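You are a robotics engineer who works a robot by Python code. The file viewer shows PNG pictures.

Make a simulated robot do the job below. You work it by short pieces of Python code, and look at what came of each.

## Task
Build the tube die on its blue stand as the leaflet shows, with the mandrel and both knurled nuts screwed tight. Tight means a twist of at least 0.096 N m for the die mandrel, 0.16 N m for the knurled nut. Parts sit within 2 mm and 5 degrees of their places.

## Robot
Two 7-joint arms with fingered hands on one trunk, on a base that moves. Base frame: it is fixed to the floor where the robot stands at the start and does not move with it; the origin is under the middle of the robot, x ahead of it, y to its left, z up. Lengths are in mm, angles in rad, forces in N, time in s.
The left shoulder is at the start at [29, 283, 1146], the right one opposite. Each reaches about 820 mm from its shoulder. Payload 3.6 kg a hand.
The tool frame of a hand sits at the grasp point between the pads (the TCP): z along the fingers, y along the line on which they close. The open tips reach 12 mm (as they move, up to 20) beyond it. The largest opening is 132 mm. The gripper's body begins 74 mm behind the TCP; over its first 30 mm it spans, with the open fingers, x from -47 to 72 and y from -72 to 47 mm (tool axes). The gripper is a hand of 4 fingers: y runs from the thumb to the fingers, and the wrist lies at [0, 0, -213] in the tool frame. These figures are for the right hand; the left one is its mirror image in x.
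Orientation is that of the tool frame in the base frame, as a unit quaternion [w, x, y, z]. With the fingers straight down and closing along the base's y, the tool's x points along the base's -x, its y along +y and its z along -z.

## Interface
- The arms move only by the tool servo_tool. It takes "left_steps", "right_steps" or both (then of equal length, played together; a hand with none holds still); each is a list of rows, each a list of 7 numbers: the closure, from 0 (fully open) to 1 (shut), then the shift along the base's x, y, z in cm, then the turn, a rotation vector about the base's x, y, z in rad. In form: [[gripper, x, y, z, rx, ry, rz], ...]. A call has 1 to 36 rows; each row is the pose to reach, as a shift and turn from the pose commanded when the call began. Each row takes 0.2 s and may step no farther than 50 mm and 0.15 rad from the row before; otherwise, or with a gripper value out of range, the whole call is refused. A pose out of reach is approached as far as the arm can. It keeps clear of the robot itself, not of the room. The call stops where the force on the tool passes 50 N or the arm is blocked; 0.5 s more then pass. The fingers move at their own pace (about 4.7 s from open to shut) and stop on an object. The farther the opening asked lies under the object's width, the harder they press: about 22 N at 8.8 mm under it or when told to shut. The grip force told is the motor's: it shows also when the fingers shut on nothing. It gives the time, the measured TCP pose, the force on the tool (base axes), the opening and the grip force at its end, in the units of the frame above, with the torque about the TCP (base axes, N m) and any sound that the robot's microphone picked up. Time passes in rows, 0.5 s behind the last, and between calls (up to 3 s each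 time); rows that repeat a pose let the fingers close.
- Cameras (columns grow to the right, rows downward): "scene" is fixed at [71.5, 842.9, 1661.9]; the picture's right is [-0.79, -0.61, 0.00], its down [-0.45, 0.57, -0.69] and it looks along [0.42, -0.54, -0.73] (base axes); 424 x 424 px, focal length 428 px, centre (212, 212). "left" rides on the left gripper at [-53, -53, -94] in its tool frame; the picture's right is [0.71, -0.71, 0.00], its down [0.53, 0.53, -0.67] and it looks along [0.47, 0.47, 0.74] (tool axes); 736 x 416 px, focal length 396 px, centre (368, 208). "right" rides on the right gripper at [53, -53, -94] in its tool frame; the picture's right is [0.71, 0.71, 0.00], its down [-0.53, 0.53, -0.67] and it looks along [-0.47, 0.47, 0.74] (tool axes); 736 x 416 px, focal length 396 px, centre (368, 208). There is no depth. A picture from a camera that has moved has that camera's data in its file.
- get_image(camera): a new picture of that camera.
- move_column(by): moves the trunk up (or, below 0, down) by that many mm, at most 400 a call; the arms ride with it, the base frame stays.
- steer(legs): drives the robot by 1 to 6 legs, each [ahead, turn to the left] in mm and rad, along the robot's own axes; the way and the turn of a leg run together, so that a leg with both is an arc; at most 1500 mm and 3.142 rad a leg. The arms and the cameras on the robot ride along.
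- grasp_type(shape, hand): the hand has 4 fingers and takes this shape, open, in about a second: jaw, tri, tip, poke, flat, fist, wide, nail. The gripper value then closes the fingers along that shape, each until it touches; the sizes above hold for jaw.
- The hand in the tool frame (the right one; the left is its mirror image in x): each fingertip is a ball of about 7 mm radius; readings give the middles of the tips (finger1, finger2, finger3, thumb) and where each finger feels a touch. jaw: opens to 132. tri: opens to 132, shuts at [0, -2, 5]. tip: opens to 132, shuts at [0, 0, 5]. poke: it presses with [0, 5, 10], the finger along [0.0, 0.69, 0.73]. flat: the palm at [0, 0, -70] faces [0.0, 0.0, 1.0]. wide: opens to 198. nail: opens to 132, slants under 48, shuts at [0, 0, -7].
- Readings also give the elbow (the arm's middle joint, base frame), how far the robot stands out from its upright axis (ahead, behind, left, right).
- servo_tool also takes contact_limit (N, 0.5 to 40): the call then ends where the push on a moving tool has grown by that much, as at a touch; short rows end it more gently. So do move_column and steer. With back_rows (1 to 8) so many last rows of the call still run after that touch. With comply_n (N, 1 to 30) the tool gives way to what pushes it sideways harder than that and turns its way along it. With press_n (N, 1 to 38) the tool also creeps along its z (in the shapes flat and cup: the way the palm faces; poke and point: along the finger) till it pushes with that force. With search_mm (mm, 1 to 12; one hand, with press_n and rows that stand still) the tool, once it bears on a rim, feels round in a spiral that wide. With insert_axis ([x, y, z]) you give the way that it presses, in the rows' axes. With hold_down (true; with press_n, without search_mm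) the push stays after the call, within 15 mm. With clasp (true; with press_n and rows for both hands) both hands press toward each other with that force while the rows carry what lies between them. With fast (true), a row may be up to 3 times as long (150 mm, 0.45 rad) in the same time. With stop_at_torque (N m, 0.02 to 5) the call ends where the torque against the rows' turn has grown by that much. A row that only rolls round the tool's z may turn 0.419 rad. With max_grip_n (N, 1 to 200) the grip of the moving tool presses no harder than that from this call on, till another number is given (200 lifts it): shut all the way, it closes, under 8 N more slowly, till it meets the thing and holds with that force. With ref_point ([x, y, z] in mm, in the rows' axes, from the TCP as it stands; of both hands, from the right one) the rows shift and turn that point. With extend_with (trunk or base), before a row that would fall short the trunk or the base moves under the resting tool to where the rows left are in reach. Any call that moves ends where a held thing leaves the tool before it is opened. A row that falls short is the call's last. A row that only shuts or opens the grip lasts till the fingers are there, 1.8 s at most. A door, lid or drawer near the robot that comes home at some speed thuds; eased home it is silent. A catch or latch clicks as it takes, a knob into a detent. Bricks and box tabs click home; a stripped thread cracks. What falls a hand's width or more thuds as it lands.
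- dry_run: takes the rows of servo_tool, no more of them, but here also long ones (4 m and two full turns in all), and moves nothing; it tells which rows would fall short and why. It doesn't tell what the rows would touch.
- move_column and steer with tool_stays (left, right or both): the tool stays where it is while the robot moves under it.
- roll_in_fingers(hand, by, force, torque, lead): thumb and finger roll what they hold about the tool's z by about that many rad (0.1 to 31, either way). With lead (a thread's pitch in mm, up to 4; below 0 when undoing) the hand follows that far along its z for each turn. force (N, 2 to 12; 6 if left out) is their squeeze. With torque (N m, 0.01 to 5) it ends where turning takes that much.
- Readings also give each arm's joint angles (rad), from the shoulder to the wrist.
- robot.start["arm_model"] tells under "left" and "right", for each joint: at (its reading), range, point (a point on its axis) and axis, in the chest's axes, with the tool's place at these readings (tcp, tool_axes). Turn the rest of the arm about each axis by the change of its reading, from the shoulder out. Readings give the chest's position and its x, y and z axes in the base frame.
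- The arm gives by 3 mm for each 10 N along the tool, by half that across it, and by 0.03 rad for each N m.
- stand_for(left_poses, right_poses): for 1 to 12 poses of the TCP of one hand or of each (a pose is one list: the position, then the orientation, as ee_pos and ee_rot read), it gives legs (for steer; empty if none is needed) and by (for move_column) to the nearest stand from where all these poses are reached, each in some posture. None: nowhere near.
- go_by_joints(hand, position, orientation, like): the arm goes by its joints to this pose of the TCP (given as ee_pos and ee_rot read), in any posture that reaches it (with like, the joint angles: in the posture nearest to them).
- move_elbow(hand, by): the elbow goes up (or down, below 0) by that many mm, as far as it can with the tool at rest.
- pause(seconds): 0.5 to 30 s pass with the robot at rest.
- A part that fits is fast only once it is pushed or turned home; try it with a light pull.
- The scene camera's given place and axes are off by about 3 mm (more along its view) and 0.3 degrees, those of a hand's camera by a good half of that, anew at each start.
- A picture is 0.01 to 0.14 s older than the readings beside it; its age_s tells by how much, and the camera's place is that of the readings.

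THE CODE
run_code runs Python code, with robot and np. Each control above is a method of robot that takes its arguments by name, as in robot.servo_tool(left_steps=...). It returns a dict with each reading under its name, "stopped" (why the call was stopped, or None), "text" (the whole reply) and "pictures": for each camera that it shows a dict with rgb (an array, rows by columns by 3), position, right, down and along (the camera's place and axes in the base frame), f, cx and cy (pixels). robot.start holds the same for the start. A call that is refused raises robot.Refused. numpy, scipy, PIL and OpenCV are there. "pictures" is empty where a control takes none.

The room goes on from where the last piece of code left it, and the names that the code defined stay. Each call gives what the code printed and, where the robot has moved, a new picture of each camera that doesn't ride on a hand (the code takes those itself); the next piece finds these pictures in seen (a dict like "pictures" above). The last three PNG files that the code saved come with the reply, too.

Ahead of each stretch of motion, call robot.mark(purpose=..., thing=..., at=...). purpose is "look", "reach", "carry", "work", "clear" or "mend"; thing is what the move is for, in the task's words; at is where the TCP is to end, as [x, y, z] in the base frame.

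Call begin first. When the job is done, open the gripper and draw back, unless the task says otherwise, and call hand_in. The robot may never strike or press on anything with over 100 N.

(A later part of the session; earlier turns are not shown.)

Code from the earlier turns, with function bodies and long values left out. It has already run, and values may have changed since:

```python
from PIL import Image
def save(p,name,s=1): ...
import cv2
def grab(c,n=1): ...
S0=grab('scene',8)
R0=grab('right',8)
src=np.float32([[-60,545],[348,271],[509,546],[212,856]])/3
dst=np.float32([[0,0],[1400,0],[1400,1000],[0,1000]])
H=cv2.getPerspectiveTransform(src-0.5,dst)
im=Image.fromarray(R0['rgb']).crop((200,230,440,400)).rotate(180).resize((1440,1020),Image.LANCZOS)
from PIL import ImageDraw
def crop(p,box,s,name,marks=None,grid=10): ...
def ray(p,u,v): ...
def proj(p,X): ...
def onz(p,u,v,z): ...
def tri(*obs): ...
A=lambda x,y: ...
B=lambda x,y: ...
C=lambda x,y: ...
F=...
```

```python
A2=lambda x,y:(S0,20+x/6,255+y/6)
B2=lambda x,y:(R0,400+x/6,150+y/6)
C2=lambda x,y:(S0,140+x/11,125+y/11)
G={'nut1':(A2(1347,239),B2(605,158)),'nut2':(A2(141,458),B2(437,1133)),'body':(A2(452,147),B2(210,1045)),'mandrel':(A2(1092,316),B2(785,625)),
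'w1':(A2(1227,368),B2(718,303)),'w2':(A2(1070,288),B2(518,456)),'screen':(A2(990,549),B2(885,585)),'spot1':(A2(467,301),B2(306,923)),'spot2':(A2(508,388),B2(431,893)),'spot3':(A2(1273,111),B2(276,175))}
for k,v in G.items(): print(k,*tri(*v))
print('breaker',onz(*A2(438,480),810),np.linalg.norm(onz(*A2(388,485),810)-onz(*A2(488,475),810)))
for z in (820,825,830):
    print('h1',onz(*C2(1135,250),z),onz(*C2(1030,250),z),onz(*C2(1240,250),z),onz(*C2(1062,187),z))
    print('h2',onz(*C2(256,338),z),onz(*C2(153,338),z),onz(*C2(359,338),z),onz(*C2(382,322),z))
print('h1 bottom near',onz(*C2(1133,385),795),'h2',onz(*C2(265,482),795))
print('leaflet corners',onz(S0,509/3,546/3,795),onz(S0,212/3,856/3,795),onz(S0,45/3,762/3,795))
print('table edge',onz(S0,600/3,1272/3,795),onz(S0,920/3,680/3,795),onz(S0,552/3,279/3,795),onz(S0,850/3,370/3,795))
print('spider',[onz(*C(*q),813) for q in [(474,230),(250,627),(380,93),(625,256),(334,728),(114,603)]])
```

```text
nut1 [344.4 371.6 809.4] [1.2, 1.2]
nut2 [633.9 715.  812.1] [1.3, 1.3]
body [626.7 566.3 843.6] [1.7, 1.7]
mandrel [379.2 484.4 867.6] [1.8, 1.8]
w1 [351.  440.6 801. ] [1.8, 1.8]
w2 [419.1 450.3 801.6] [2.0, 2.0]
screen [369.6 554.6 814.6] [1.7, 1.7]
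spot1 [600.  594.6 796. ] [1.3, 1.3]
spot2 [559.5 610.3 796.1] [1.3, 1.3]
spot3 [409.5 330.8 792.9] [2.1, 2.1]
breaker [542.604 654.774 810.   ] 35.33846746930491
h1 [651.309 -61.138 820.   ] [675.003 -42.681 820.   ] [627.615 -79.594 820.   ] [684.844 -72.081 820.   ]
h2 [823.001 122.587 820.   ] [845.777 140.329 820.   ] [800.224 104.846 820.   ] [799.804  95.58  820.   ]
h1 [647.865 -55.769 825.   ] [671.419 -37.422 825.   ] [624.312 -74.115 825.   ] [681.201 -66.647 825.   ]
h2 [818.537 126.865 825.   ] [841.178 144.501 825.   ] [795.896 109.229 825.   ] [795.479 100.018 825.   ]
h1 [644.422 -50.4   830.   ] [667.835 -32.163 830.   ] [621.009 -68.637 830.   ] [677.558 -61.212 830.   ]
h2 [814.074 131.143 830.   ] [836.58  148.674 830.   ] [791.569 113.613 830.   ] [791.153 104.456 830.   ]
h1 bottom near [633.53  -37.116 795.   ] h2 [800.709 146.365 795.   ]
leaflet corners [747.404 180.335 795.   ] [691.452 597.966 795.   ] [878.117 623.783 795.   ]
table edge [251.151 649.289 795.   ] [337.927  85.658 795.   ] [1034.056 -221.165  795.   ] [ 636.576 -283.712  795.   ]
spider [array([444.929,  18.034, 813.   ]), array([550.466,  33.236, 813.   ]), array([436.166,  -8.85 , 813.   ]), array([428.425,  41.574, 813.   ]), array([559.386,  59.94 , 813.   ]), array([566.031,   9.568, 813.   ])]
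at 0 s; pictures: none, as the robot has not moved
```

```python
from scipy.spatial.transform import Rotation as Ro
R_DOWN=np.array([[-1,0,0],[0,1,0],[0,0,-1.]])
def Rcam(hand,deg):
    # tool pointing down with its camera lying in base direction deg from the TCP
    yaw=deg-(-135 if hand=='right' else -45)
    return Ro.from_euler('z',yaw,degrees=True).as_matrix()@R_DOWN
def quat(R):
    x,y,z,w=Ro.from_matrix(R).as_quat(); return [float(w),float(x),float(y),float(z)]
def q2R(q): return Ro.from_quat([q[1],q[2],q[3],q[0]]).as_matrix()
def pose(hand,p,deg): return [float(a) for a in p]+quat(Rcam(hand,deg))
tests={
'R h1':dict(right_poses=[pose('right',(648,-56,815),-18)]),
'R h2':dict(right_poses=[pose('right',(818,127,815),-130)]),
'L h2':dict(left_poses=[pose('left',(818,127,815),-130)]),
'L nut2':dict(left_poses=[pose('left',(634,715,805),0)]),
'L all':dict(left_poses=[pose('left',p,0) for p in [(648,-56,815),(818,127,815),(634,715,805),(344,372,805),(508,295,830),(508,295,1010),(370,555,815),(497,25,810)]]),
'both':dict(left_poses=[pose('left',p,0) for p in [(634,715,805),(344,372,805),(508,295,830),(508,295,1010),(370,555,815)]],
   right_poses=[pose('right',p,-170) for p in [(648,-56,815),(818,127,815),(508,295,830),(508,295,1010),(497,25,810),(408,226,820),(601,158,800)]]),
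}
for k,v in tests.items():
    try: print(k,robot.stand_for(**v)['text'])
    except Exception as e: print(k,e)
L0=grab('left',4)
print('base corner',tri((S0,836/3,1175/3),(L0,1095/2,20/2)))
for z in (0,150,250,300): print(z,[onz(S0,u/3,v/3,z).round() for u,v in [(836,1175),(876,1108),(915,1050),(985,945)]])
print('leg',onz(S0,890/3,872/3,0),onz(R0,1055/2,182/2,0))
crop(S0,(320,0,424,140),9,'a.png');crop(S0,(260,130,424,424),4,'b.png');crop(S0,(240,80,370,270),6,'c.png')
```

```text
R h1 legs: [[0.0, 0.785], [212.1, 0.0], [0.0, -0.785]]
by: 0.0
R h2 legs: [[0.0, 0.588], [270.4, 0.0], [0.0, -0.065]]
by: 0.0
L h2 legs: [[225.0, 0.0], [0.0, -0.524]]
by: 0.0
L nut2 legs: [[0.0, 0.785], [318.2, 0.0], [0.0, -0.785]]
by: 0.0
L all legs: [[0.0, 0.321], [1185.9, 0.0], [0.0, 1.25]]
by: -100.0
both legs: [[0.0, 0.785], [318.2, 0.0], [0.0, -0.524]]
by: 100.0
base corner (array([130.5, 382.2, 742.7]), [106.0, 106.0])
0 [array([252., 197.,   0.]), array([256.,  90.,   0.]), array([255., -13.,  -0.]), array([ 255., -216.,    0.])]
150 [array([235., 255., 150.]), array([239., 158., 150.]), array([239.,  65., 150.]), array([ 239., -120.,  150.])]
250 [array([224., 294., 250.]), array([228., 203., 250.]), array([228., 116., 250.]), array([227., -57., 250.])]
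300 [array([219., 314., 300.]), array([223., 226., 300.]), array([222., 142., 300.]), array([222., -25., 300.])]
leg [ 426.599 -239.467    0.   ] [274.865 797.273   0.   ]
at 0 s; pictures: scene, a.png, b.png, c.png
```

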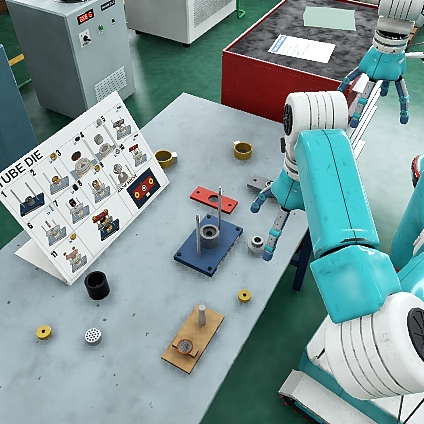

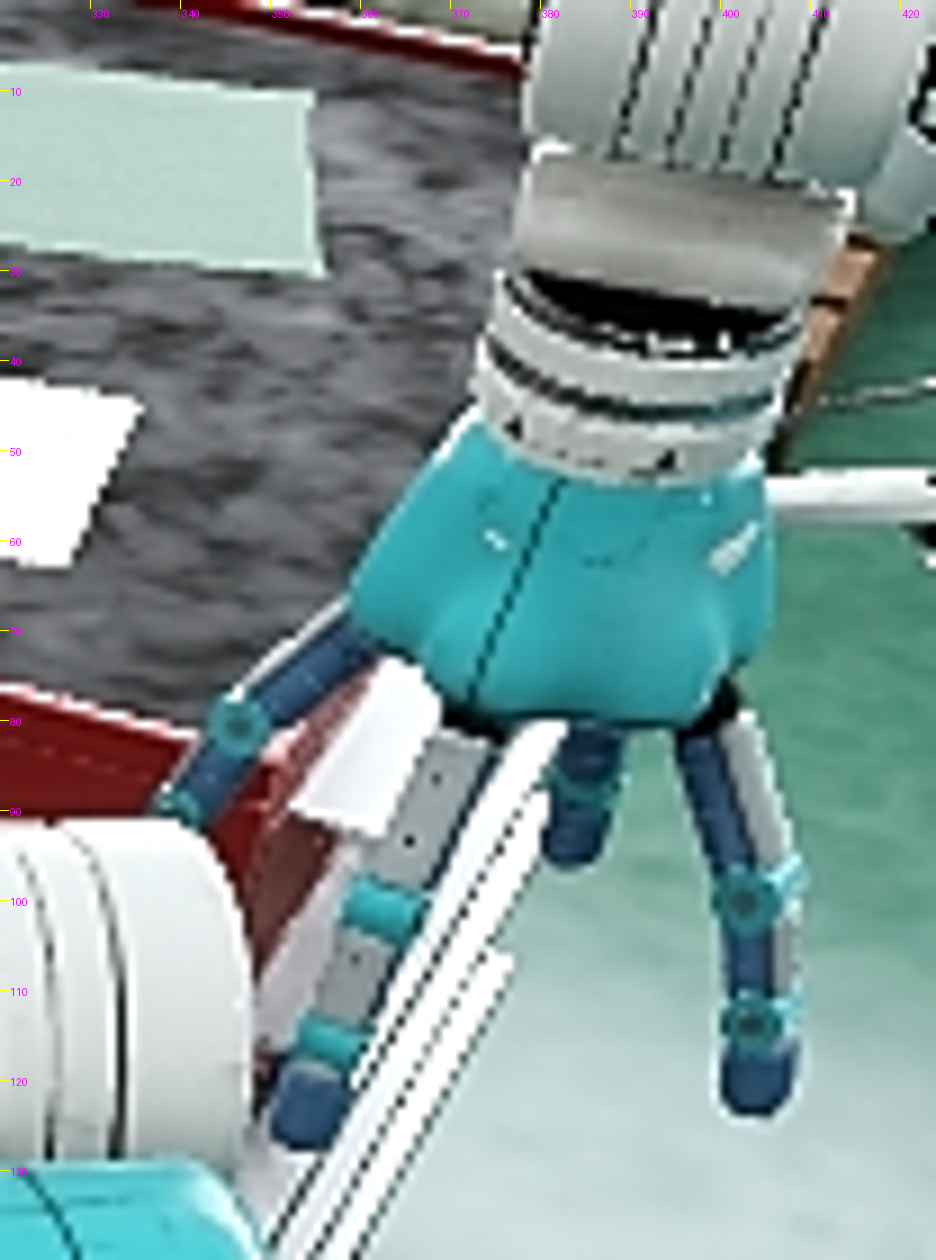

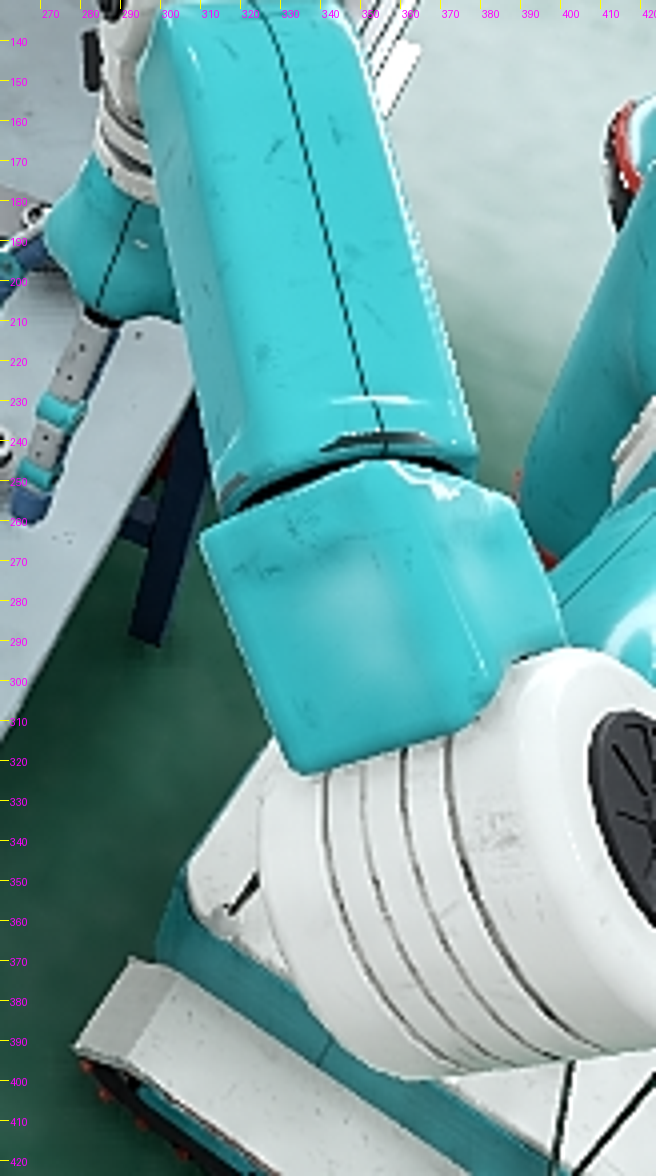

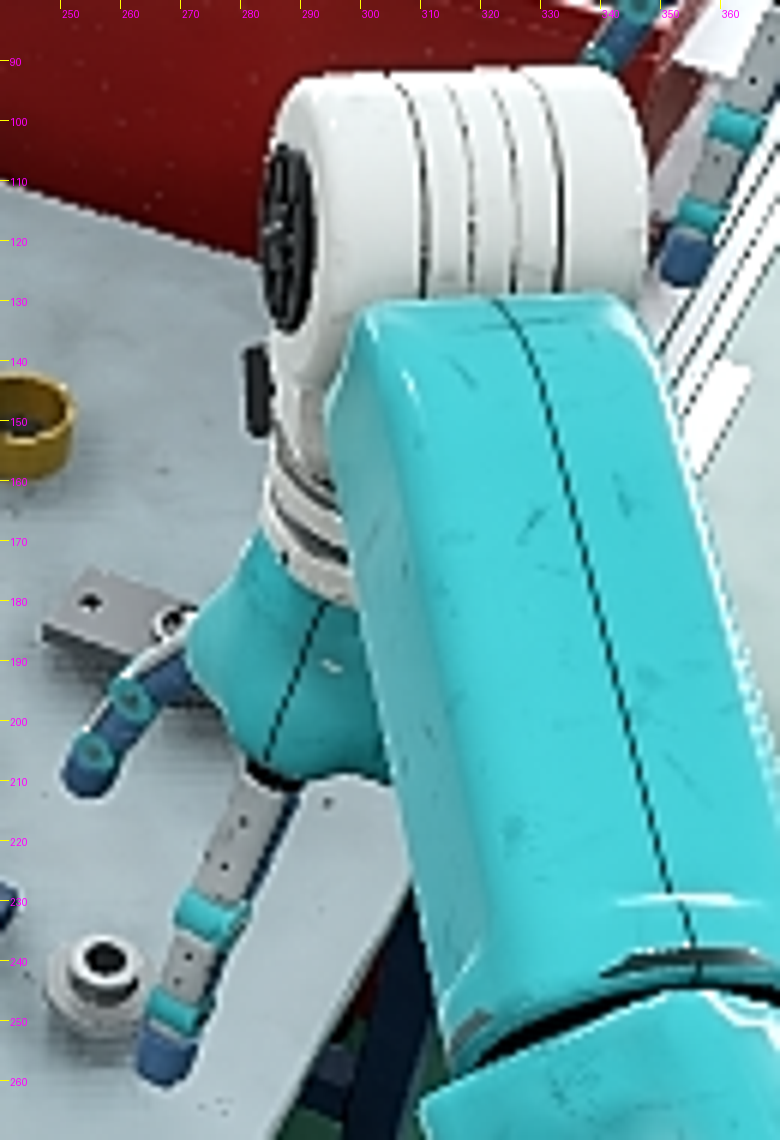

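```python
def endpose(legs,start=(1.9,0.4,0.002)):
    x,y,h=start
    for a,t in legs:
        if abs(t)<1e-9: x+=a*np.cos(h);y+=a*np.sin(h)
        else: x+=a/t*(np.sin(h+t)-np.sin(h)); y+=-a/t*(np.cos(h+t)-np.cos(h))
        h+=t
    return x,y,h
nrm=np.array([np.cos(np.radians(8.7)),np.sin(np.radians(8.7))])
for hand in ('left','right'):
  for p in [(700,300,815),(760,300,1000),(820,300,1100),(880,300,1100),(850,127,815),(900,127,815),(950,0,815),(700,100,815),(760,100,815)]:
    r=robot.stand_for(**{hand+'_poses':[pose(hand,p,-100)]})
    if r.get('legs') is not None:
        x,y,h=endpose(r['legs']); print(hand,p,round(x),round(y),round(np.degrees(h)),r['by'],'edge dist',round((np.array([338,86])-[x,y])@nrm))
    else: print(hand,p,r['text'])
for dx in (30,33,36,39,42,46,50):
    print(dx,robot.dry_run(left_steps=[[0,dx,-10,-31.5,0,0,0]])['text'])
```

```text
left (700, 300, 815) 227 1 0 0.0 edge dist 123
left (760, 300, 1000) 227 76 -15 0.0 edge dist 111
left (820, 300, 1100) 227 1 -30 0.0 edge dist 123
left (880, 300, 1100) 227 1 -60 0.0 edge dist 123
left (850, 127, 815) 227 1 -30 0.0 edge dist 123
left (900, 127, 815) 227 1 -60 0.0 edge dist 123
left (950, 0, 815) 227 1 -60 -100.0 edge dist 123
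left (700, 100, 815) 152 -74 -15 0.0 edge dist 208
left (760, 100, 815) 152 1 -30 0.0 edge dist 197
right (700, 300, 815) 227 226 15 -100.0 edge dist 89
right (760, 300, 1000) 227 226 30 0.0 edge dist 89
right (820, 300, 1100) 226 301 30 100.0 edge dist 78
right (880, 300, 1100) 227 151 60 0.0 edge dist 100
right (850, 127, 815) 227 151 30 -100.0 edge dist 100
right (900, 127, 815) 227 76 60 0.0 edge dist 111
right (950, 0, 815) 227 1 60 -100.0 edge dist 123
right (700, 100, 815) 227 226 0 0.0 edge dist 89
right (760, 100, 815) 227 226 15 0.0 edge dist 89
30 left hand would fall short: row 1 (row 1: joint 1, 2 at its end (1 is at the shoulder); short by 180.0 mm and 0.0 rad; another posture of the arm reaches the last pose; with extend_with the robot looks for a place from which the rows are in reach)
left fingertips at the last pose, as now bent (base frame): [[630.0, 289.0, 815.0], [557.0, 362.0, 815.0], [484.0, 289.0, 815.0], [557.0, 216.0, 815.0]]
33 left hand would fall short: row 1 (row 1: joint 1, 2 at its end (1 is at the shoulder); short by 203.0 mm and 0.0 rad; another posture of the arm reaches the last pose; with extend_with the robot looks for a place from which the rows are in reach)
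left fingertips at the last pose, as now bent (base frame): [[660.0, 289.0, 815.0], [587.0, 362.0, 815.0], [514.0, 289.0, 815.0], [587.0, 216.0, 815.0]]
36 left hand would fall short: row 1 (row 1: joint 1, 2 at its end (1 is at the shoulder); short by 227.0 mm and 0.0 rad; another posture of the arm reaches the last pose; with extend_with the robot looks for a place from which the rows are in reach)
left fingertips at the last pose, as now bent (base frame): [[690.0, 289.0, 815.0], [617.0, 362.0, 815.0], [544.0, 289.0, 815.0], [617.0, 216.0, 815.0]]
39 left hand would fall short: row 1 (row 1: joint 1, 2 at its end (1 is at the shoulder); short by 251.0 mm and 0.0 rad; the last pose is in reach with the trunk moved by -50.0 mm; with extend_with the robot looks for a place from which the rows are in reach)
left fingertips at the last pose, as now bent (base frame): [[720.0, 289.0, 815.0], [647.0, 362.0, 815.0], [574.0, 289.0, 815.0], [647.0, 216.0, 815.0]]
42 left hand would fall short: row 1 (row 1: joint 1, 2 at its end (1 is at the shoulder); short by 276.0 mm and 0.0 rad; the last pose is in reach with the trunk moved by -200.0 mm; with extend_with the robot looks for a place from which the rows are in reach)
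left fingertips at the last pose, as now bent (base frame): [[750.0, 289.0, 815.0], [677.0, 362.0, 815.0], [604.0, 289.0, 815.0], [677.0, 216.0, 815.0]]
46 left hand would fall short: row 1 (row 1: joint 1, 2 at its end (1 is at the shoulder); short by 309.0 mm and 0.0 rad; no clear posture reaches the last pose from here; it does with the base 100.0 mm ahead and 0.0 to the left and the trunk moved by -150.0; with extend_with the robot looks for a place from which the rows are in reach)
left fingertips at the last pose, as now bent (base frame): [[790.0, 289.0, 815.0], [717.0, 362.0, 815.0], [644.0, 289.0, 815.0], [717.0, 216.0, 815.0]]
50 left hand would fall short: row 1 (row 1: joint 1, 2 at its end (1 is at the shoulder); short by 344.0 mm and 0.0 rad; no clear posture reaches the last pose from here; it does with the base 200.0 mm ahead and 0.0 to the left; with extend_with the robot looks for a place from which the rows are in reach)
left fingertips at the last pose, as now bent (base frame): [[830.0, 289.0, 815.0], [757.0, 362.0, 815.0], [684.0, 289.0, 815.0], [757.0, 216.0, 815.0]]
at 0 s; pictures: scene
```

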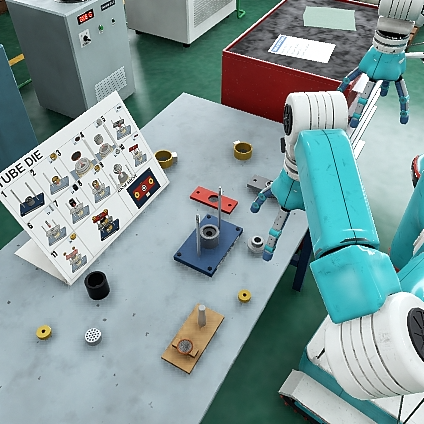

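```python
from scipy.optimize import least_squares
for n,(u,v) in dict(post=(710,660),stool=(848,578),yellow=(1392,572),cable1=(1310,10),cable2=(1470,75),crate=(60,480),white=(1095,20)).items(): print(n,onz(L0,u/2,v/2,0).round())
AM=robot.start['arm_model']
def fk(hand,q,full=False):
    m=AM[hand];R=np.eye(3);t=np.zeros(3);pts=[]
    for i in range(7):
        a=np.array(m['axis'][i]);a/=np.linalg.norm(a);p=np.array(m['point'][i])
        pts.append(R@p+t)
        th=q[i]-m['at'][i];K=np.array([[0,-a[2],a[1]],[a[2],0,-a[0]],[-a[1],a[0],0]])
        Ri=np.eye(3)+np.sin(th)*K+(1-np.cos(th))*K@K
        t=R@(p-Ri@p)+t;R=R@Ri
    P=R@np.array(m['tcp'])+t;Rt=R@np.array(m['tool_axes']).T
    return (P,Rt,np.array(pts)) if full else (P,Rt)
def chest_for(x,y,h,by=0):
    Rz=Ro.from_euler('z',h).as_matrix()
    return np.array([x,y,1145.4+by])+Rz@[4.5,0,0],Rz@np.array(robot.start['chest axes']).T
def ik(hand,p,R,ch,q0,w=0.3):
    c,Rc=ch;pl=Rc.T@(np.array(p)-c);Rl=Rc.T@R
    rg=np.array(AM[hand]['range']);mid=rg.mean(1);hw=(rg[:,1]-rg[:,0])/2
    def f(q):
        P,Rt=fk(hand,q)
        return np.r_[(P-pl)/2,Ro.from_matrix(Rt@Rl.T).as_rotvec()*100,w*((q-mid)/hw)**3]
    s=least_squares(f,np.clip(q0,rg[:,0]+.01,rg[:,1]-.01),bounds=(rg[:,0],rg[:,1]),max_nfev=150)
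    P,Rt,pts=fk(hand,s.x,True)
    return s.x,np.linalg.norm(P-pl),np.minimum(s.x-rg[:,0],rg[:,1]-s.x).min(),(Rc@pts[3]+c)
ch=chest_for(200,225,np.radians(13),50)
for hand,L in dict(right=[('h1',(648,-56,820),-18),('h1up',(648,-56,950),-18),('st',(508,295,830),-171.6),('stup',(508,295,1010),-171.6),('sp',(497,25,812),-82),('sp',(497,25,812),98),('h2',(818,127,820),-130),('bush',(408,226,820),-171),('red',(601,158,805),-82),('red',(601,158,805),98)],
   left=[('scr',(370,555,818),53),('scrup',(370,555,950),53),('st',(508,295,860),8.4),('stup',(508,295,1010),8.4),('brk',(543,655,810),30),('man',(379,484,862),8),('body',(627,566,835),20),('n1',(344,372,808),8),('n2',(634,715,808),30)]).items():
    q0=np.array(AM['right']['at']) if hand=='right' else np.array([1.0,0.8,-0.5,1.7,-1.1,1.6,0])
    for n,p,d in L:
        q,e,m,el=ik(hand,p,Rcam(hand,d),ch,q0)
        print(hand,n,d,q.round(2),round(e,1),round(m,2),el.round())
```

```text
post [-1087.  1842.     0.]
stool [-1066.  1311.     0.]
yellow [-2018.   320.     0.]
cable1 [-498.  -11.    0.]
cable2 [-762. -148.    0.]
crate [ 468. 2336.    0.]
white [-293.  213.    0.]
right h1 -18 [ 1.01  1.33 -1.48  1.95  1.31 -1.05 -2.49] 0.0 0.52 [ 517. -266. 1182.]
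right h1up -18 [ 1.19  1.52 -1.34  2.11  1.57 -1.28 -2.53] 0.0 0.4 [ 492. -285. 1246.]
right st -171.6 [ 1.41  0.31 -1.65  1.78  1.3  -1.24  1.1 ] 0.0 0.72 [ 602.   40. 1144.]
right stup -171.6 [ 1.84  0.49 -1.52  1.95  1.76 -1.28  1.08] 0.0 0.57 [ 601.   32. 1300.]
right sp -82 [ 0.85  1.16 -1.49  2.4   0.9  -1.29 -0.75] 0.0 0.11 [ 522. -247. 1122.]
right sp 98 [ 0.58  1.11 -1.18  2.4   0.88 -1.46  2.26] 0.0 0.12 [ 486. -260. 1076.]
right h2 -130 [ 1.22  0.56 -1.32  0.89  1.45 -1.28 -0.86] 0.0 0.73 [ 605.  -49. 1119.]
right bush -171 [ 1.35  0.33 -1.78  2.17  1.07 -1.29  1.5 ] 0.0 0.35 [ 600.   30. 1126.]
right red -82 [ 1.18  0.75 -1.55  1.87  1.2  -1.23 -0.84] 0.0 0.64 [ 597. -111. 1124.]
right red 98 [ 1.06  0.74 -1.41  1.87  1.14 -1.34  2.26] 0.0 0.64 [ 585. -120. 1096.]
left scr 53 [ 0.74  1.24 -1.38  2.43 -2.23  1.3   1.34] 0.0 0.08 [ 251.  801. 1125.]
left scrup 53 [ 0.44  1.   -0.41  2.51 -1.77  2.01  1.18] 15.1 0.0 [ 233.  775. 1049.]
left st 8.4 [ 1.56  0.33 -1.71  1.83 -1.72  1.15  0.97] 0.0 0.69 [ 489.  557. 1194.]
left stup 8.4 [ 1.91  0.48 -1.59  1.94 -1.33  1.21  0.9 ] 0.0 0.57 [ 471.  566. 1319.]
left brk 30 [ 1.06  1.14 -1.47  1.73 -1.77  1.1   0.37] 0.0 0.79 [ 321.  781. 1158.]
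left man 8 [ 0.79  0.99 -1.24  2.51 -2.15  1.61  0.76] 0.0 0.0 [ 306.  764. 1080.]
left body 20 [ 1.29  0.84 -1.56  1.5  -1.65  1.16  0.27] 0.0 0.85 [ 409.  715. 1166.]
left n1 8 [ 1.27  0.47 -1.9   2.36 -2.26  1.32  1.41] 0.0 0.15 [ 453.  624. 1112.]
left n2 30 [ 1.15  0.94 -1.47  1.16 -1.56  1.13 -0.04] 0.0 0.88 [ 374.  743. 1145.]
at 0 s; pictures: none, as the robot has not moved
```

```python
tgt=np.array([162,222,np.radians(14.5)])
s=least_squares(lambda v:np.array(endpose([[40,v[0]],[v[1],0],[40,v[2]]]))-tgt,[1,200,-.8])
legs=[[40,float(s.x[0])],[float(s.x[1]),0],[40,float(s.x[2])]];print(legs)
robot.mark(purpose='reach',thing='band heater',at=[648,-56,820])
r=robot.steer(legs=legs);print(r['text']);last=r
PIC={}
def snap(name,c,n=4):
    p=grab(c,n);p['cam']=c
    if c!='scene':
        p['ee']=np.array(last[c+'_ee_pos']);p['R']=q2R(last[c+'_ee_rot']);p['tips']=np.array(last[c+'_fingertips'])
    PIC[name]=p;return p
R1=snap('R1','right');save(R1,'a.png',2)
L1=snap('L1','left');save(L1,'b.png',2)
```

```text
[[40, 1.0713817645338042], [202.70136037672978, 0], [40, -0.8203090229946264]]
clock: 6.7
left_ee_pos: [304.1, 665.8, 1133.1]
left_ee_rot: [0.0, -0.133, 0.991, -0.001]
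left_ft_force: [0.4, 0.5, -0.4]
left_wrist_torque: [0.01, 0.01, 0.01]
left_opening: 131.7
left_grasp_force: 0.0
left_shape: jaw
left_fingertips: [[-72.7, 0.5, 5.2], [0.2, 72.9, 4.6], [72.0, -0.6, 5.0], [0.2, -72.9, 5.0]]
left_joint angles: [0.138, 1.878, 0.503, 2.21, -0.941, 1.833, -0.74]
left_elbow: [60.8, 792.2, 1253.6]
right_ee_pos: [425.0, 335.7, 1178.5]
right_ee_rot: [0.0, -0.134, 0.991, 0.0]
right_ft_force: [0.4, -0.7, 0.1]
right_wrist_torque: [0.01, -0.01, 0.02]
right_opening: 131.7
right_grasp_force: 0.0
right_shape: jaw
right_fingertips: [[72.0, -0.5, 5.4], [0.2, 72.4, 4.9], [-72.1, 0.0, 4.5], [0.3, -72.5, 4.5]]
right_joint angles: [2.004, 0.389, -0.96, 1.641, 2.019, -1.834, 0.239]
right_elbow: [533.6, 81.9, 1304.2]
trunk travel left (down, up): [-423.0, 253.0]
robot x, y, heading: [160.1, 224.2, 0.265]
stands out: [395.0, 260.0, 649.0, 342.0]
chest position: [165.7, 225.2, 1145.8]
chest axes: [[0.9641, 0.2639, -0.0291], [-0.264, 0.9645, 0.0], [0.0281, 0.0077, 0.9996]]
at 7 s; pictures: scene, a.png, b.png
```

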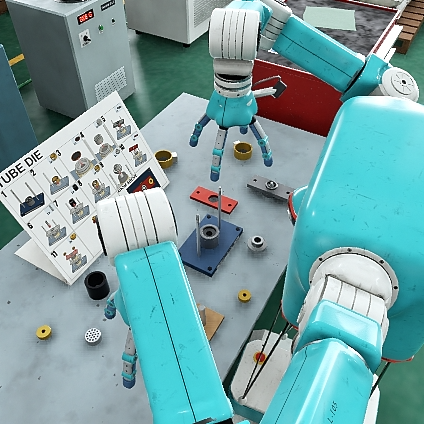

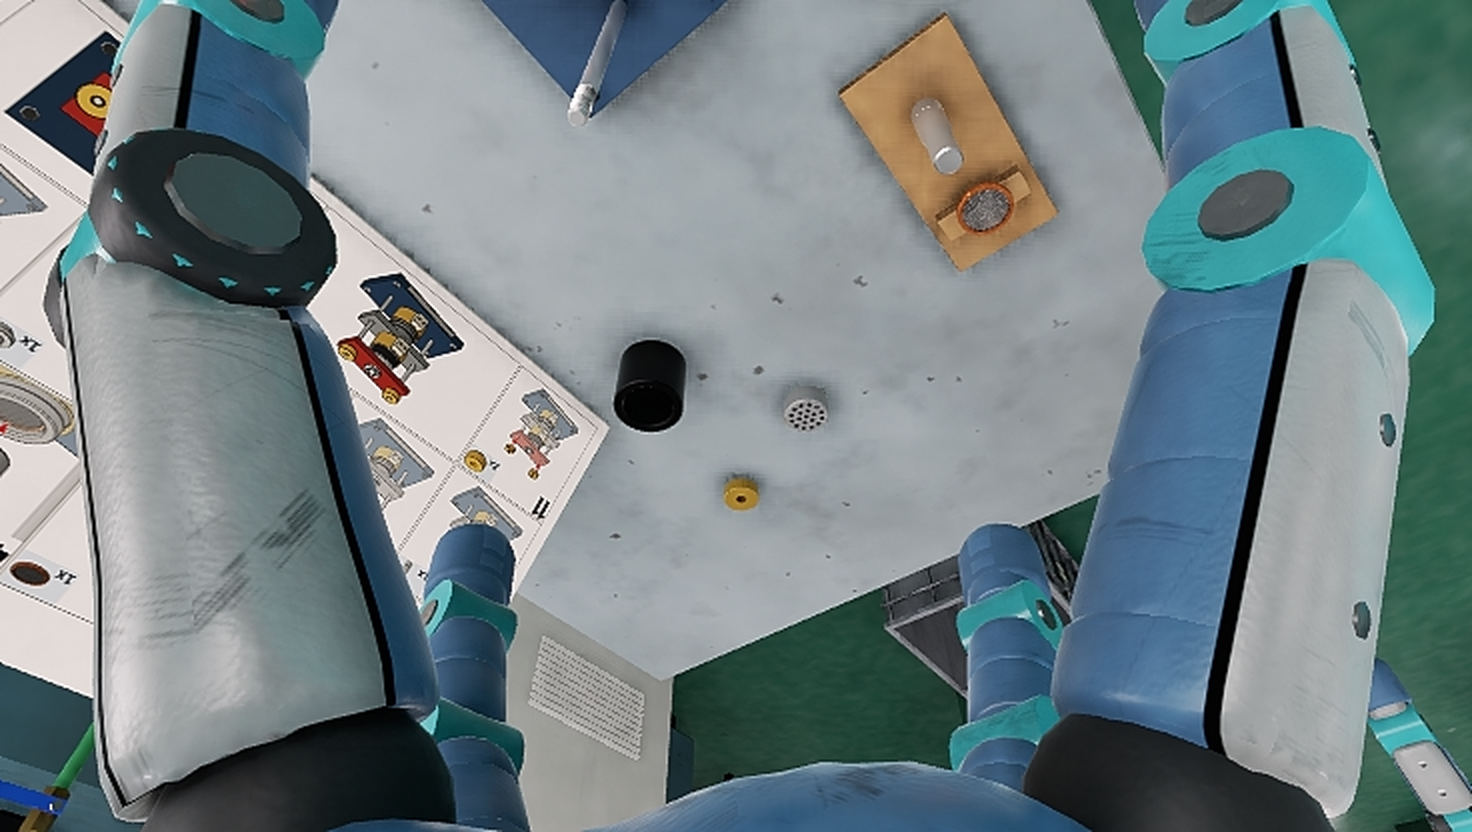

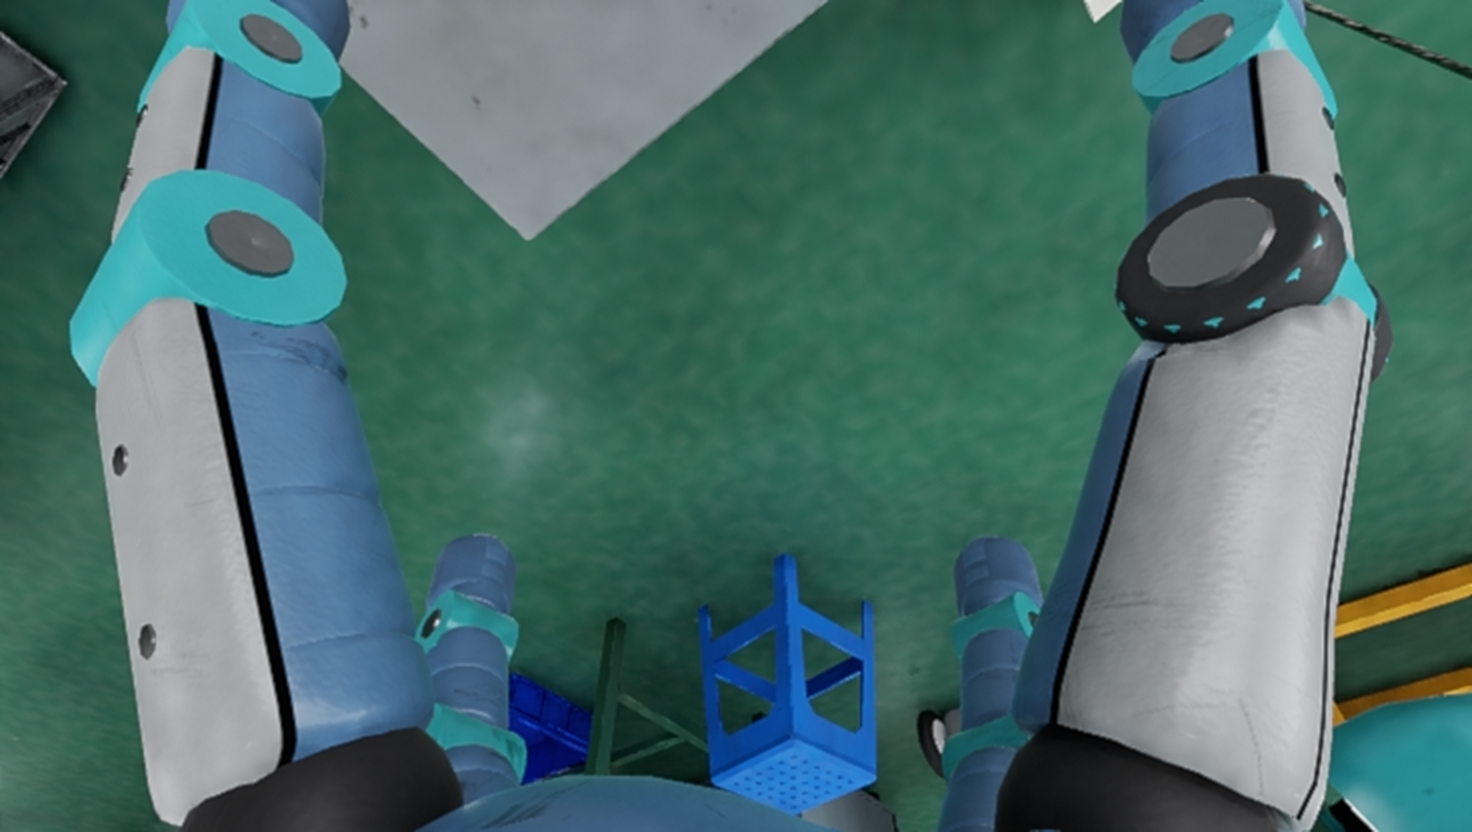

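```python
def ee(h): return np.array(last[h+'_ee_pos'],float)
def eR(h): return q2R(last[h+'_ee_rot'])
def camdeg(h):
    v=eR(h)@np.array([53 if h=='right' else -53,-53,0]);return np.degrees(np.arctan2(v[1],v[0]))
GR={'left':0.,'right':0.}
def g_of(op): return float(np.clip(1-op/132,0,1))
def plan(h,wps,v=200,w=0.7,blend=40,minrows=2,deg0=None):
    """wps: (pos, camdeg or None, grip or None); rounded corners, eased speed; rows from the present pose"""
    p0=ee(h);R0_=eR(h);d0=camdeg(h)
    if deg0 is not None: d0+=360*round((deg0-d0)/360)
    K=[np.r_[p0,d0,GR[h]]]
    for p,d,g in wps: K.append(np.r_[p,K[-1][3] if d is None else d,K[-1][4] if g is None else g])
    K=np.array(K);D=[K[0]]
    for i in range(1,len(K)-1):
        la=np.linalg.norm(K[i,:3]-K[i-1,:3]);lb=np.linalg.norm(K[i+1,:3]-K[i,:3])
        b=blend[i-1] if isinstance(blend,(list,tuple)) else blend
        a=K[i]+(K[i-1]-K[i])*min(b/max(la,1e-6),.5);c=K[i]+(K[i+1]-K[i])*min(b/max(lb,1e-6),.5)
        for t in np.linspace(0,1,15): D.append((1-t)**2*a+2*t*(1-t)*K[i]+t*t*c)
    D.append(K[-1]);D=np.array(D);dd=np.diff(D,axis=0)
    dt=np.maximum(np.linalg.norm(dd[:,:3],axis=1)/v,np.abs(np.radians(dd[:,3]))/w)+1e-9
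    T=np.r_[0,np.cumsum(dt)];n=max(minrows,int(np.ceil(T[-1]/0.2+2)))
    sp=np.minimum(1,np.minimum(np.arange(1,n+1),np.arange(n,0,-1))/3);s=np.cumsum(sp)/sp.sum()
    tilt=Ro.from_matrix(R0_@Rcam(h,d0).T).as_rotvec()
    out=[]
    for u in s:
        k=[np.interp(u*T[-1],T,D[:,j]) for j in range(5)]
        out.append((k[4],np.array(k[:3]),Ro.from_rotvec(tilt*(1-u)).as_matrix()@Rcam(h,k[3])))
    return out
def rows_of(h,pl,p0=None,Rb=None):
    p0=ee(h) if p0 is None else p0;Rb=eR(h) if Rb is None else Rb
    return [[float(g)]+[float(x) for x in (p-p0)/10]+[float(x) for x in Ro.from_matrix(R@Rb.T).as_rotvec()] for g,p,R in pl]
def show(h):
    r=last;z=eR(h)[:,2]
    print(h,'t',r['clock'],'stop',r['stopped'],'| pos',r[h+'_ee_pos'],'cam %.1f'%camdeg(h),'zaxis',z.round(3),'F',r[h+'_ft_force'],'T',r[h+'_wrist_torque'],'open',r[h+'_opening'],'gf',r[h+'_grasp_force'])
    print('   tips',r[h+'_fingertips'],'q',r[h+'_joint angles'],'chest z',r['chest position'][2])
    std=('clock','_ee_','ft_force:','wrist_torque:','opening','grasp_force','shape','fingertips','joint angles','elbow','trunk travel','robot x','stands out','chest')
    for l in r['text'].split('\n'):
        if not any(s in l.split(':')[0]+':' for s in std): print('   >',l)
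def servo(h,rows,quiet=False,**kw):
    global last
    last=robot.servo_tool(**{h+'_steps':rows},**kw);GR[h]=rows[-1][0]
    if not quiet or last['stopped']: show(h)
    return last
def run(h,pl,**kw):
    p0,Rb=ee(h),eR(h)
    while pl:
        a,pl=pl[:36],pl[36:]
        r=servo(h,rows_of(h,a,p0,Rb),**kw)
        if r['stopped']: break
        p0,Rb=a[-1][1],a[-1][2]
    return r
def dry(h,pl):
    rows=rows_of(h,pl)
    if len(rows)>36: rows=[rows[int(round(i))] for i in np.linspace(0,len(rows)-1,36)]
    t=robot.dry_run(**{h+'_steps':rows})['text'];print(len(pl),'rows:',t.split('\n')[0]);return 'fall short' not in t
def u2(d): return np.array([np.cos(np.radians(d)),np.sin(np.radians(d)),0])
H1=np.array([648,-56,825.])
print(camdeg('right'),camdeg('left'))
pl=plan('right',[(H1+[0,0,55]+u2(-18)*10,-18,g_of(100))]);dry('right',pl)
dry('right',plan('right',[(H1+[0,0,55],-18,0),(H1,-18,0),(H1+[0,0,60],-18,0),((508,295,1020),-171.6,0),((508,295,830),None,0)]))
dry('right',plan('right',[((818,127,900),-130,0),((818,127,820),-130,0)]))
dry('right',plan('right',[((497,25,900),-82,0),((497,25,812),-82,0)]))
dry('right',plan('right',[((408,226,900),-171,0),((408,226,820),-171,0)]))
dry('left',plan('left',[((370,555,900),8,0),((370,555,820),8,0),((370,555,900),8,0),((508,295,1020),8,0),((508,295,860),None,0)]))
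crop(R1,(150,120,320,280),7,'a.png');crop(R1,(410,0,540,145),8,'b.png')
```

```text
-119.5986892100007 -29.712205143217936
16 rows: every row is in reach
41 rows: every row is in reach
17 rows: every row is in reach
15 rows: right hand would fall short: row 11, 12 (row 11: joint 4, 6 at its end (1 is at the shoulder); short by 38.0 mm and 0.07 rad; another posture of the arm reaches the last pose; with extend_with the robot looks for a place from which the rows are in reach)
12 rows: every row is in reach
23 rows: left hand would fall short: row 14, 15, 16, 17, 18, 19, 20, 21, 22, 23 (row 14: the arm would meet the other arm; short by 9.0 mm and 0.0 rad; another posture of the arm reaches the last pose; with extend_with the robot looks for a place from which the rows are in reach)
at 7 s; pictures: scene, a.png, b.png
```

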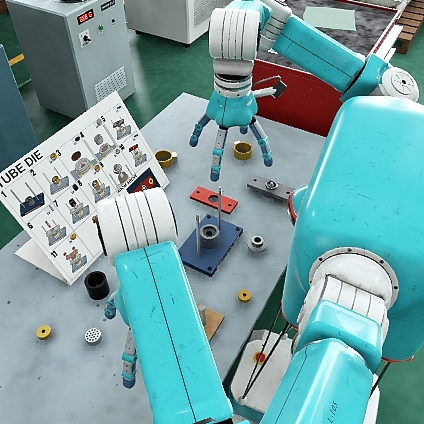

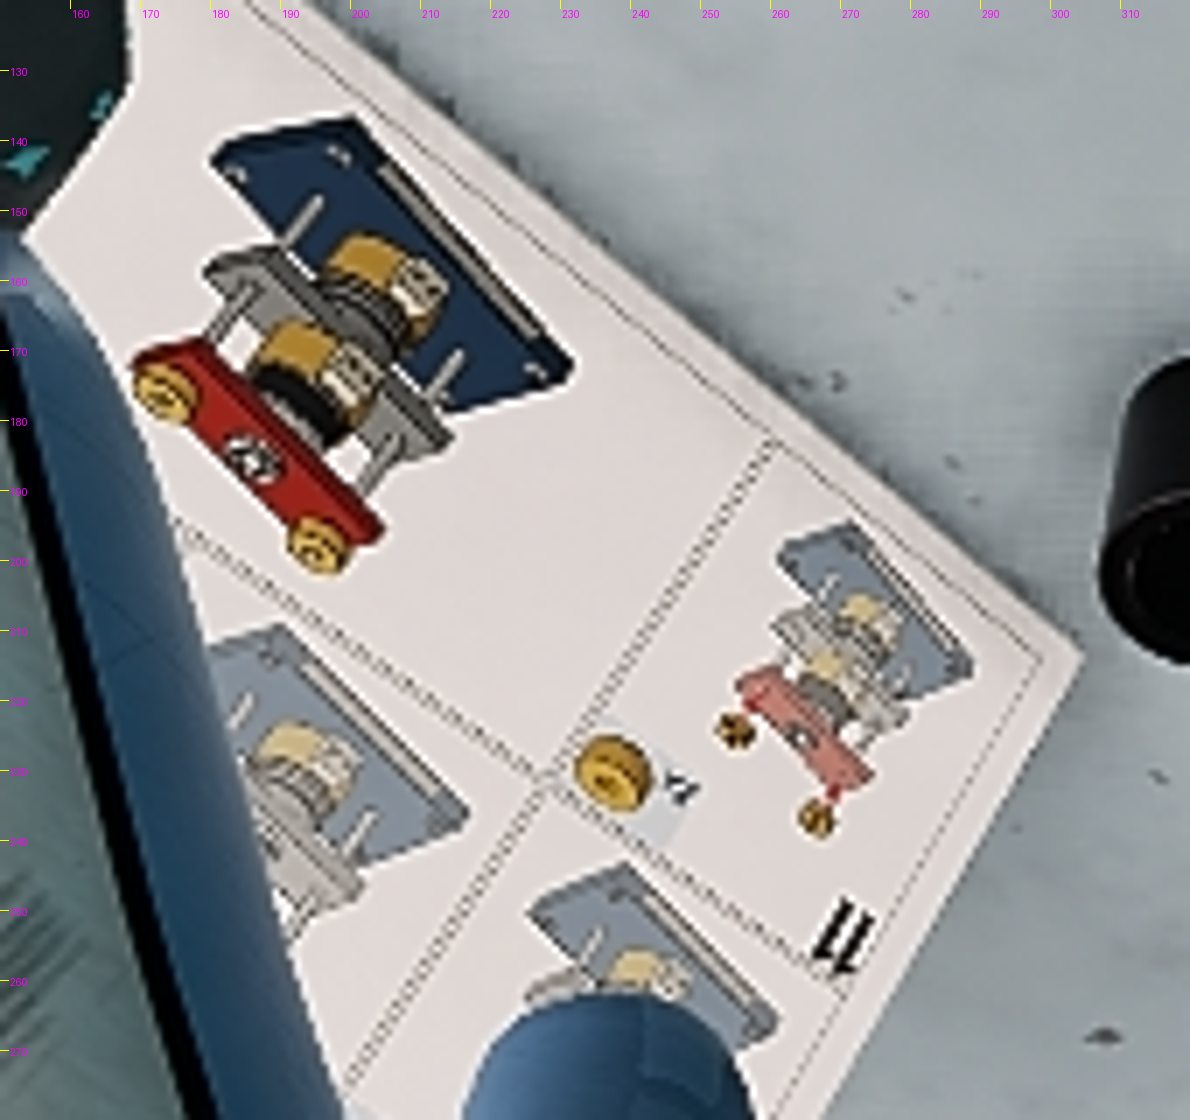

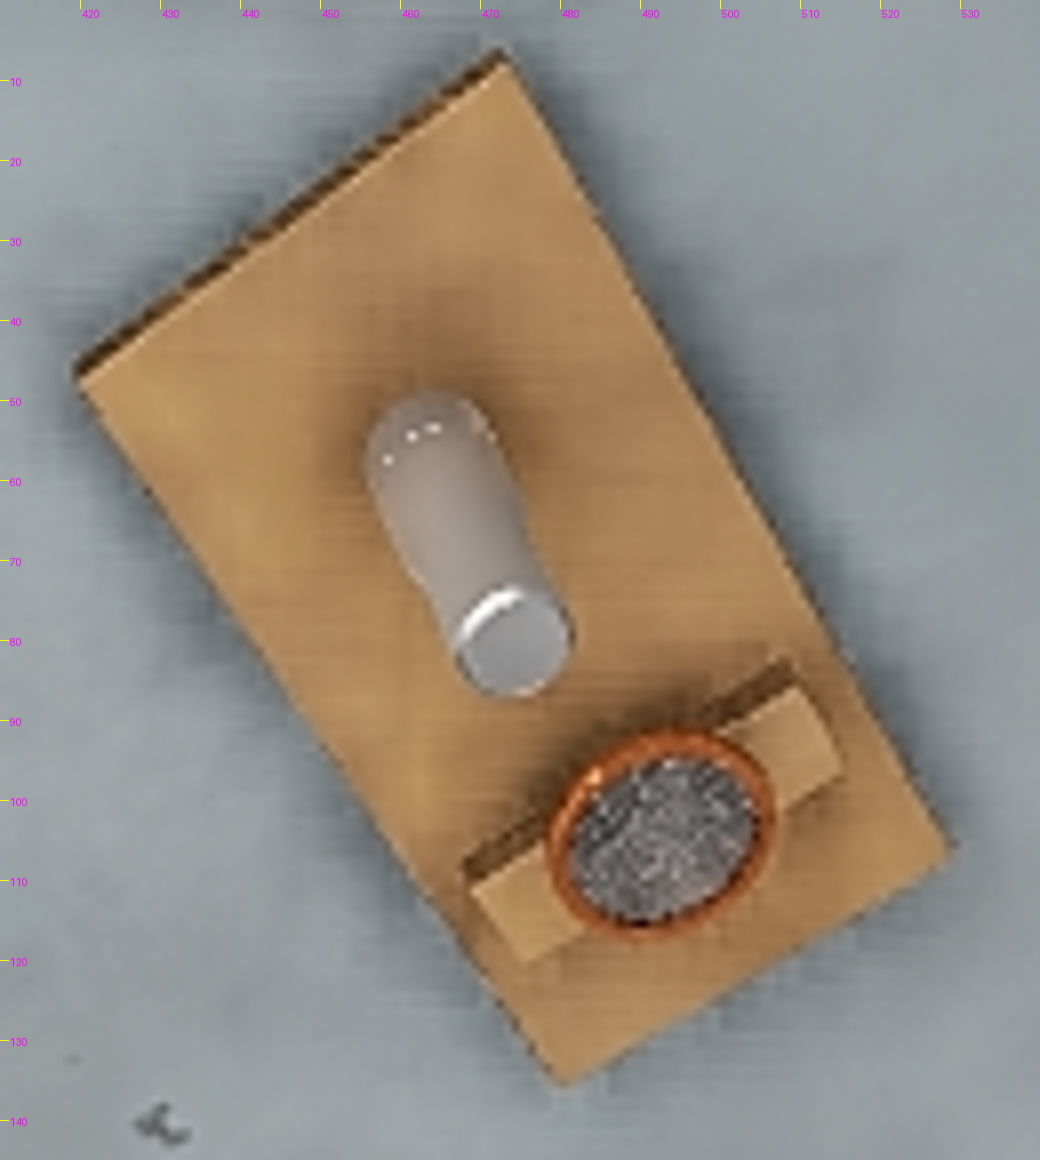

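```python
robot.mark(purpose='reach',thing='band heater',at=[648,-56,820])
pl=plan('right',[(H1+[0,0,110]+u2(-18)*10+[-15,30,0],-22,g_of(105)),(H1+[0,0,42]+u2(-18)*15,-18,g_of(100))],blend=60)
if dry('right',pl): run('right',pl)
print(pl[-1][1])
R2=snap('R2','right');save(R2,'a.png',2)
```

```text
17 rows: every row is in reach
right t 11.2 stop None | pos [662.3, -59.9, 867.9] cam -18.2 zaxis [-0.001  0.003 -1.   ] F [-0.4, 0.6, -0.2] T [0.01, 0.03, 0.02] open 99.2 gf 0.0
   tips [[57.2, 0.3, 5.5], [-0.4, 56.9, 5.1], [-57.3, 0.7, 4.9], [0.1, -57.2, 4.5]] q [0.89, 1.419, -1.03, 1.911, 1.491, -1.361, -2.648] chest z 1146.6
   > right joints allow a turn about the tool's z of: [5.585, -0.349]
[662.266 -60.635 867.   ]
at 11 s; pictures: scene, a.png
```

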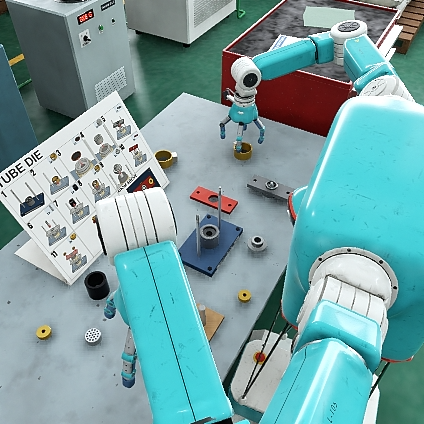

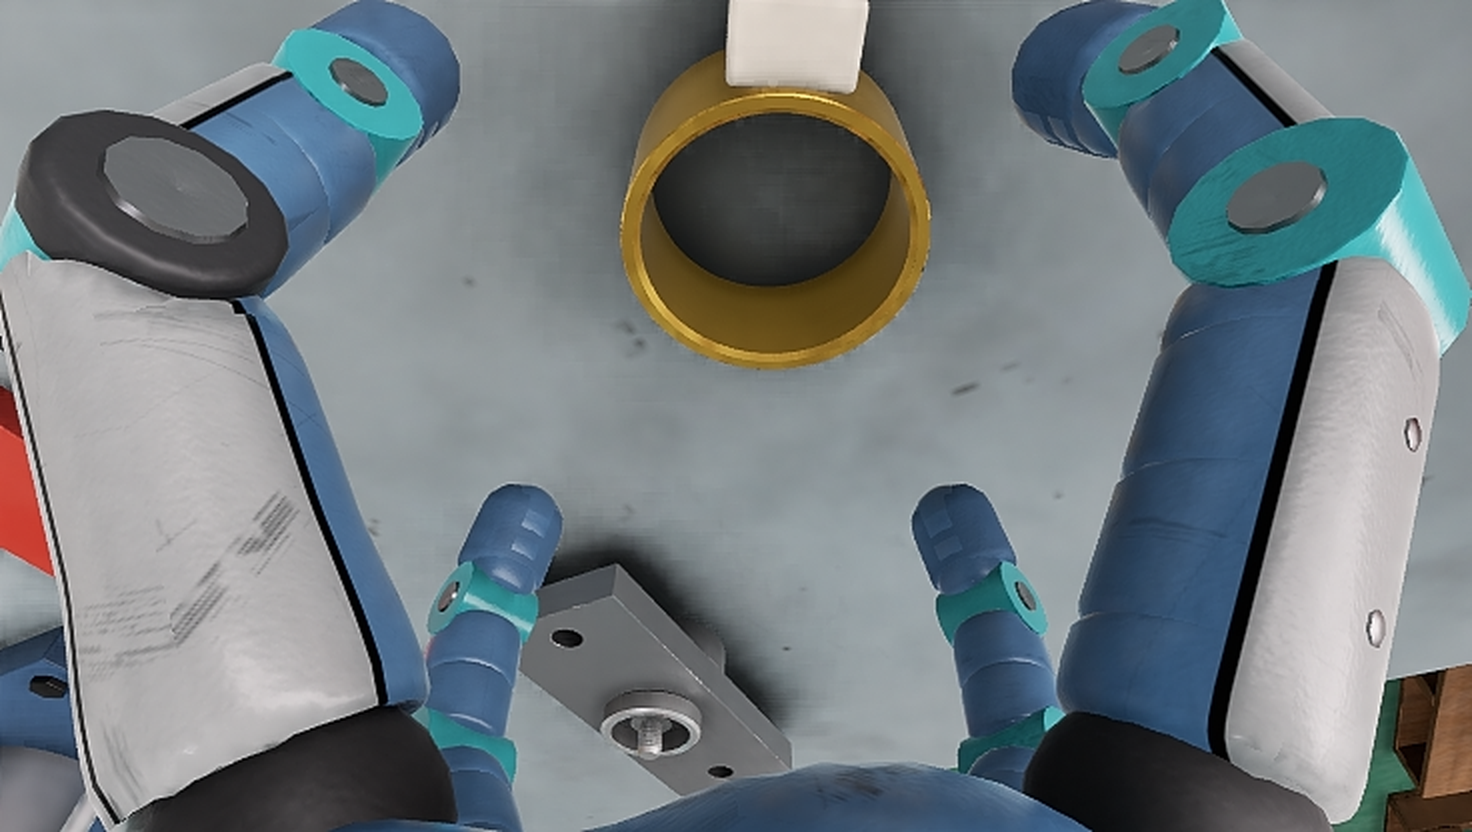

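```python
for nm,p,c in (('R0',R0,'right'),('L0',L0,'left')):
    p['cam']=c;p['ee']=np.array(robot.start[c+'_ee_pos']);p['R']=q2R(robot.start[c+'_ee_rot']);p['tips']=np.array(robot.start[c+'_fingertips']);PIC[nm]=p
S0['cam']='scene';PIC['S0']=S0
for nm,p in PIC.items():
    if p['cam']!='scene': print(nm,p['R'].T@(p['position']-p['ee']),p['R'].T@p['right'],p['R'].T@p['down'],p['R'].T@p['along'])
S1=snap('S1','scene',8)
tp=R2['ee']+R2['tips']@R2['R'].T
crop(R2,(150,0,590,300),3.4,'a.png',marks=[tp],grid=20);crop(R2,(240,260,420,410),7,'b.png');crop(S1,(180,130,300,220),10,'c.png')
```

```text
R1 [ 51.503 -55.93  -95.6  ] [ 0.705  0.709 -0.002] [-0.528  0.524 -0.669] [-0.473  0.473  0.744]
L1 [-53.831 -52.334 -95.111] [ 0.707 -0.707  0.002] [ 0.526  0.524 -0.67 ] [0.472 0.475 0.743]
R2 [ 54.934 -52.503 -93.717] [ 0.707  0.707 -0.002] [-0.527  0.525 -0.669] [-0.472  0.473  0.743]
R0 [ 51.509 -54.297 -94.5  ] [ 0.707  0.707 -0.001] [-0.528  0.526 -0.667] [-0.471  0.472  0.746]
L0 [-52.9 -51.3 -96.1] [ 0.707 -0.707  0.001] [ 0.526  0.525 -0.669] [0.472 0.473 0.744]
at 11 s; pictures: a.png, b.png, c.png
```

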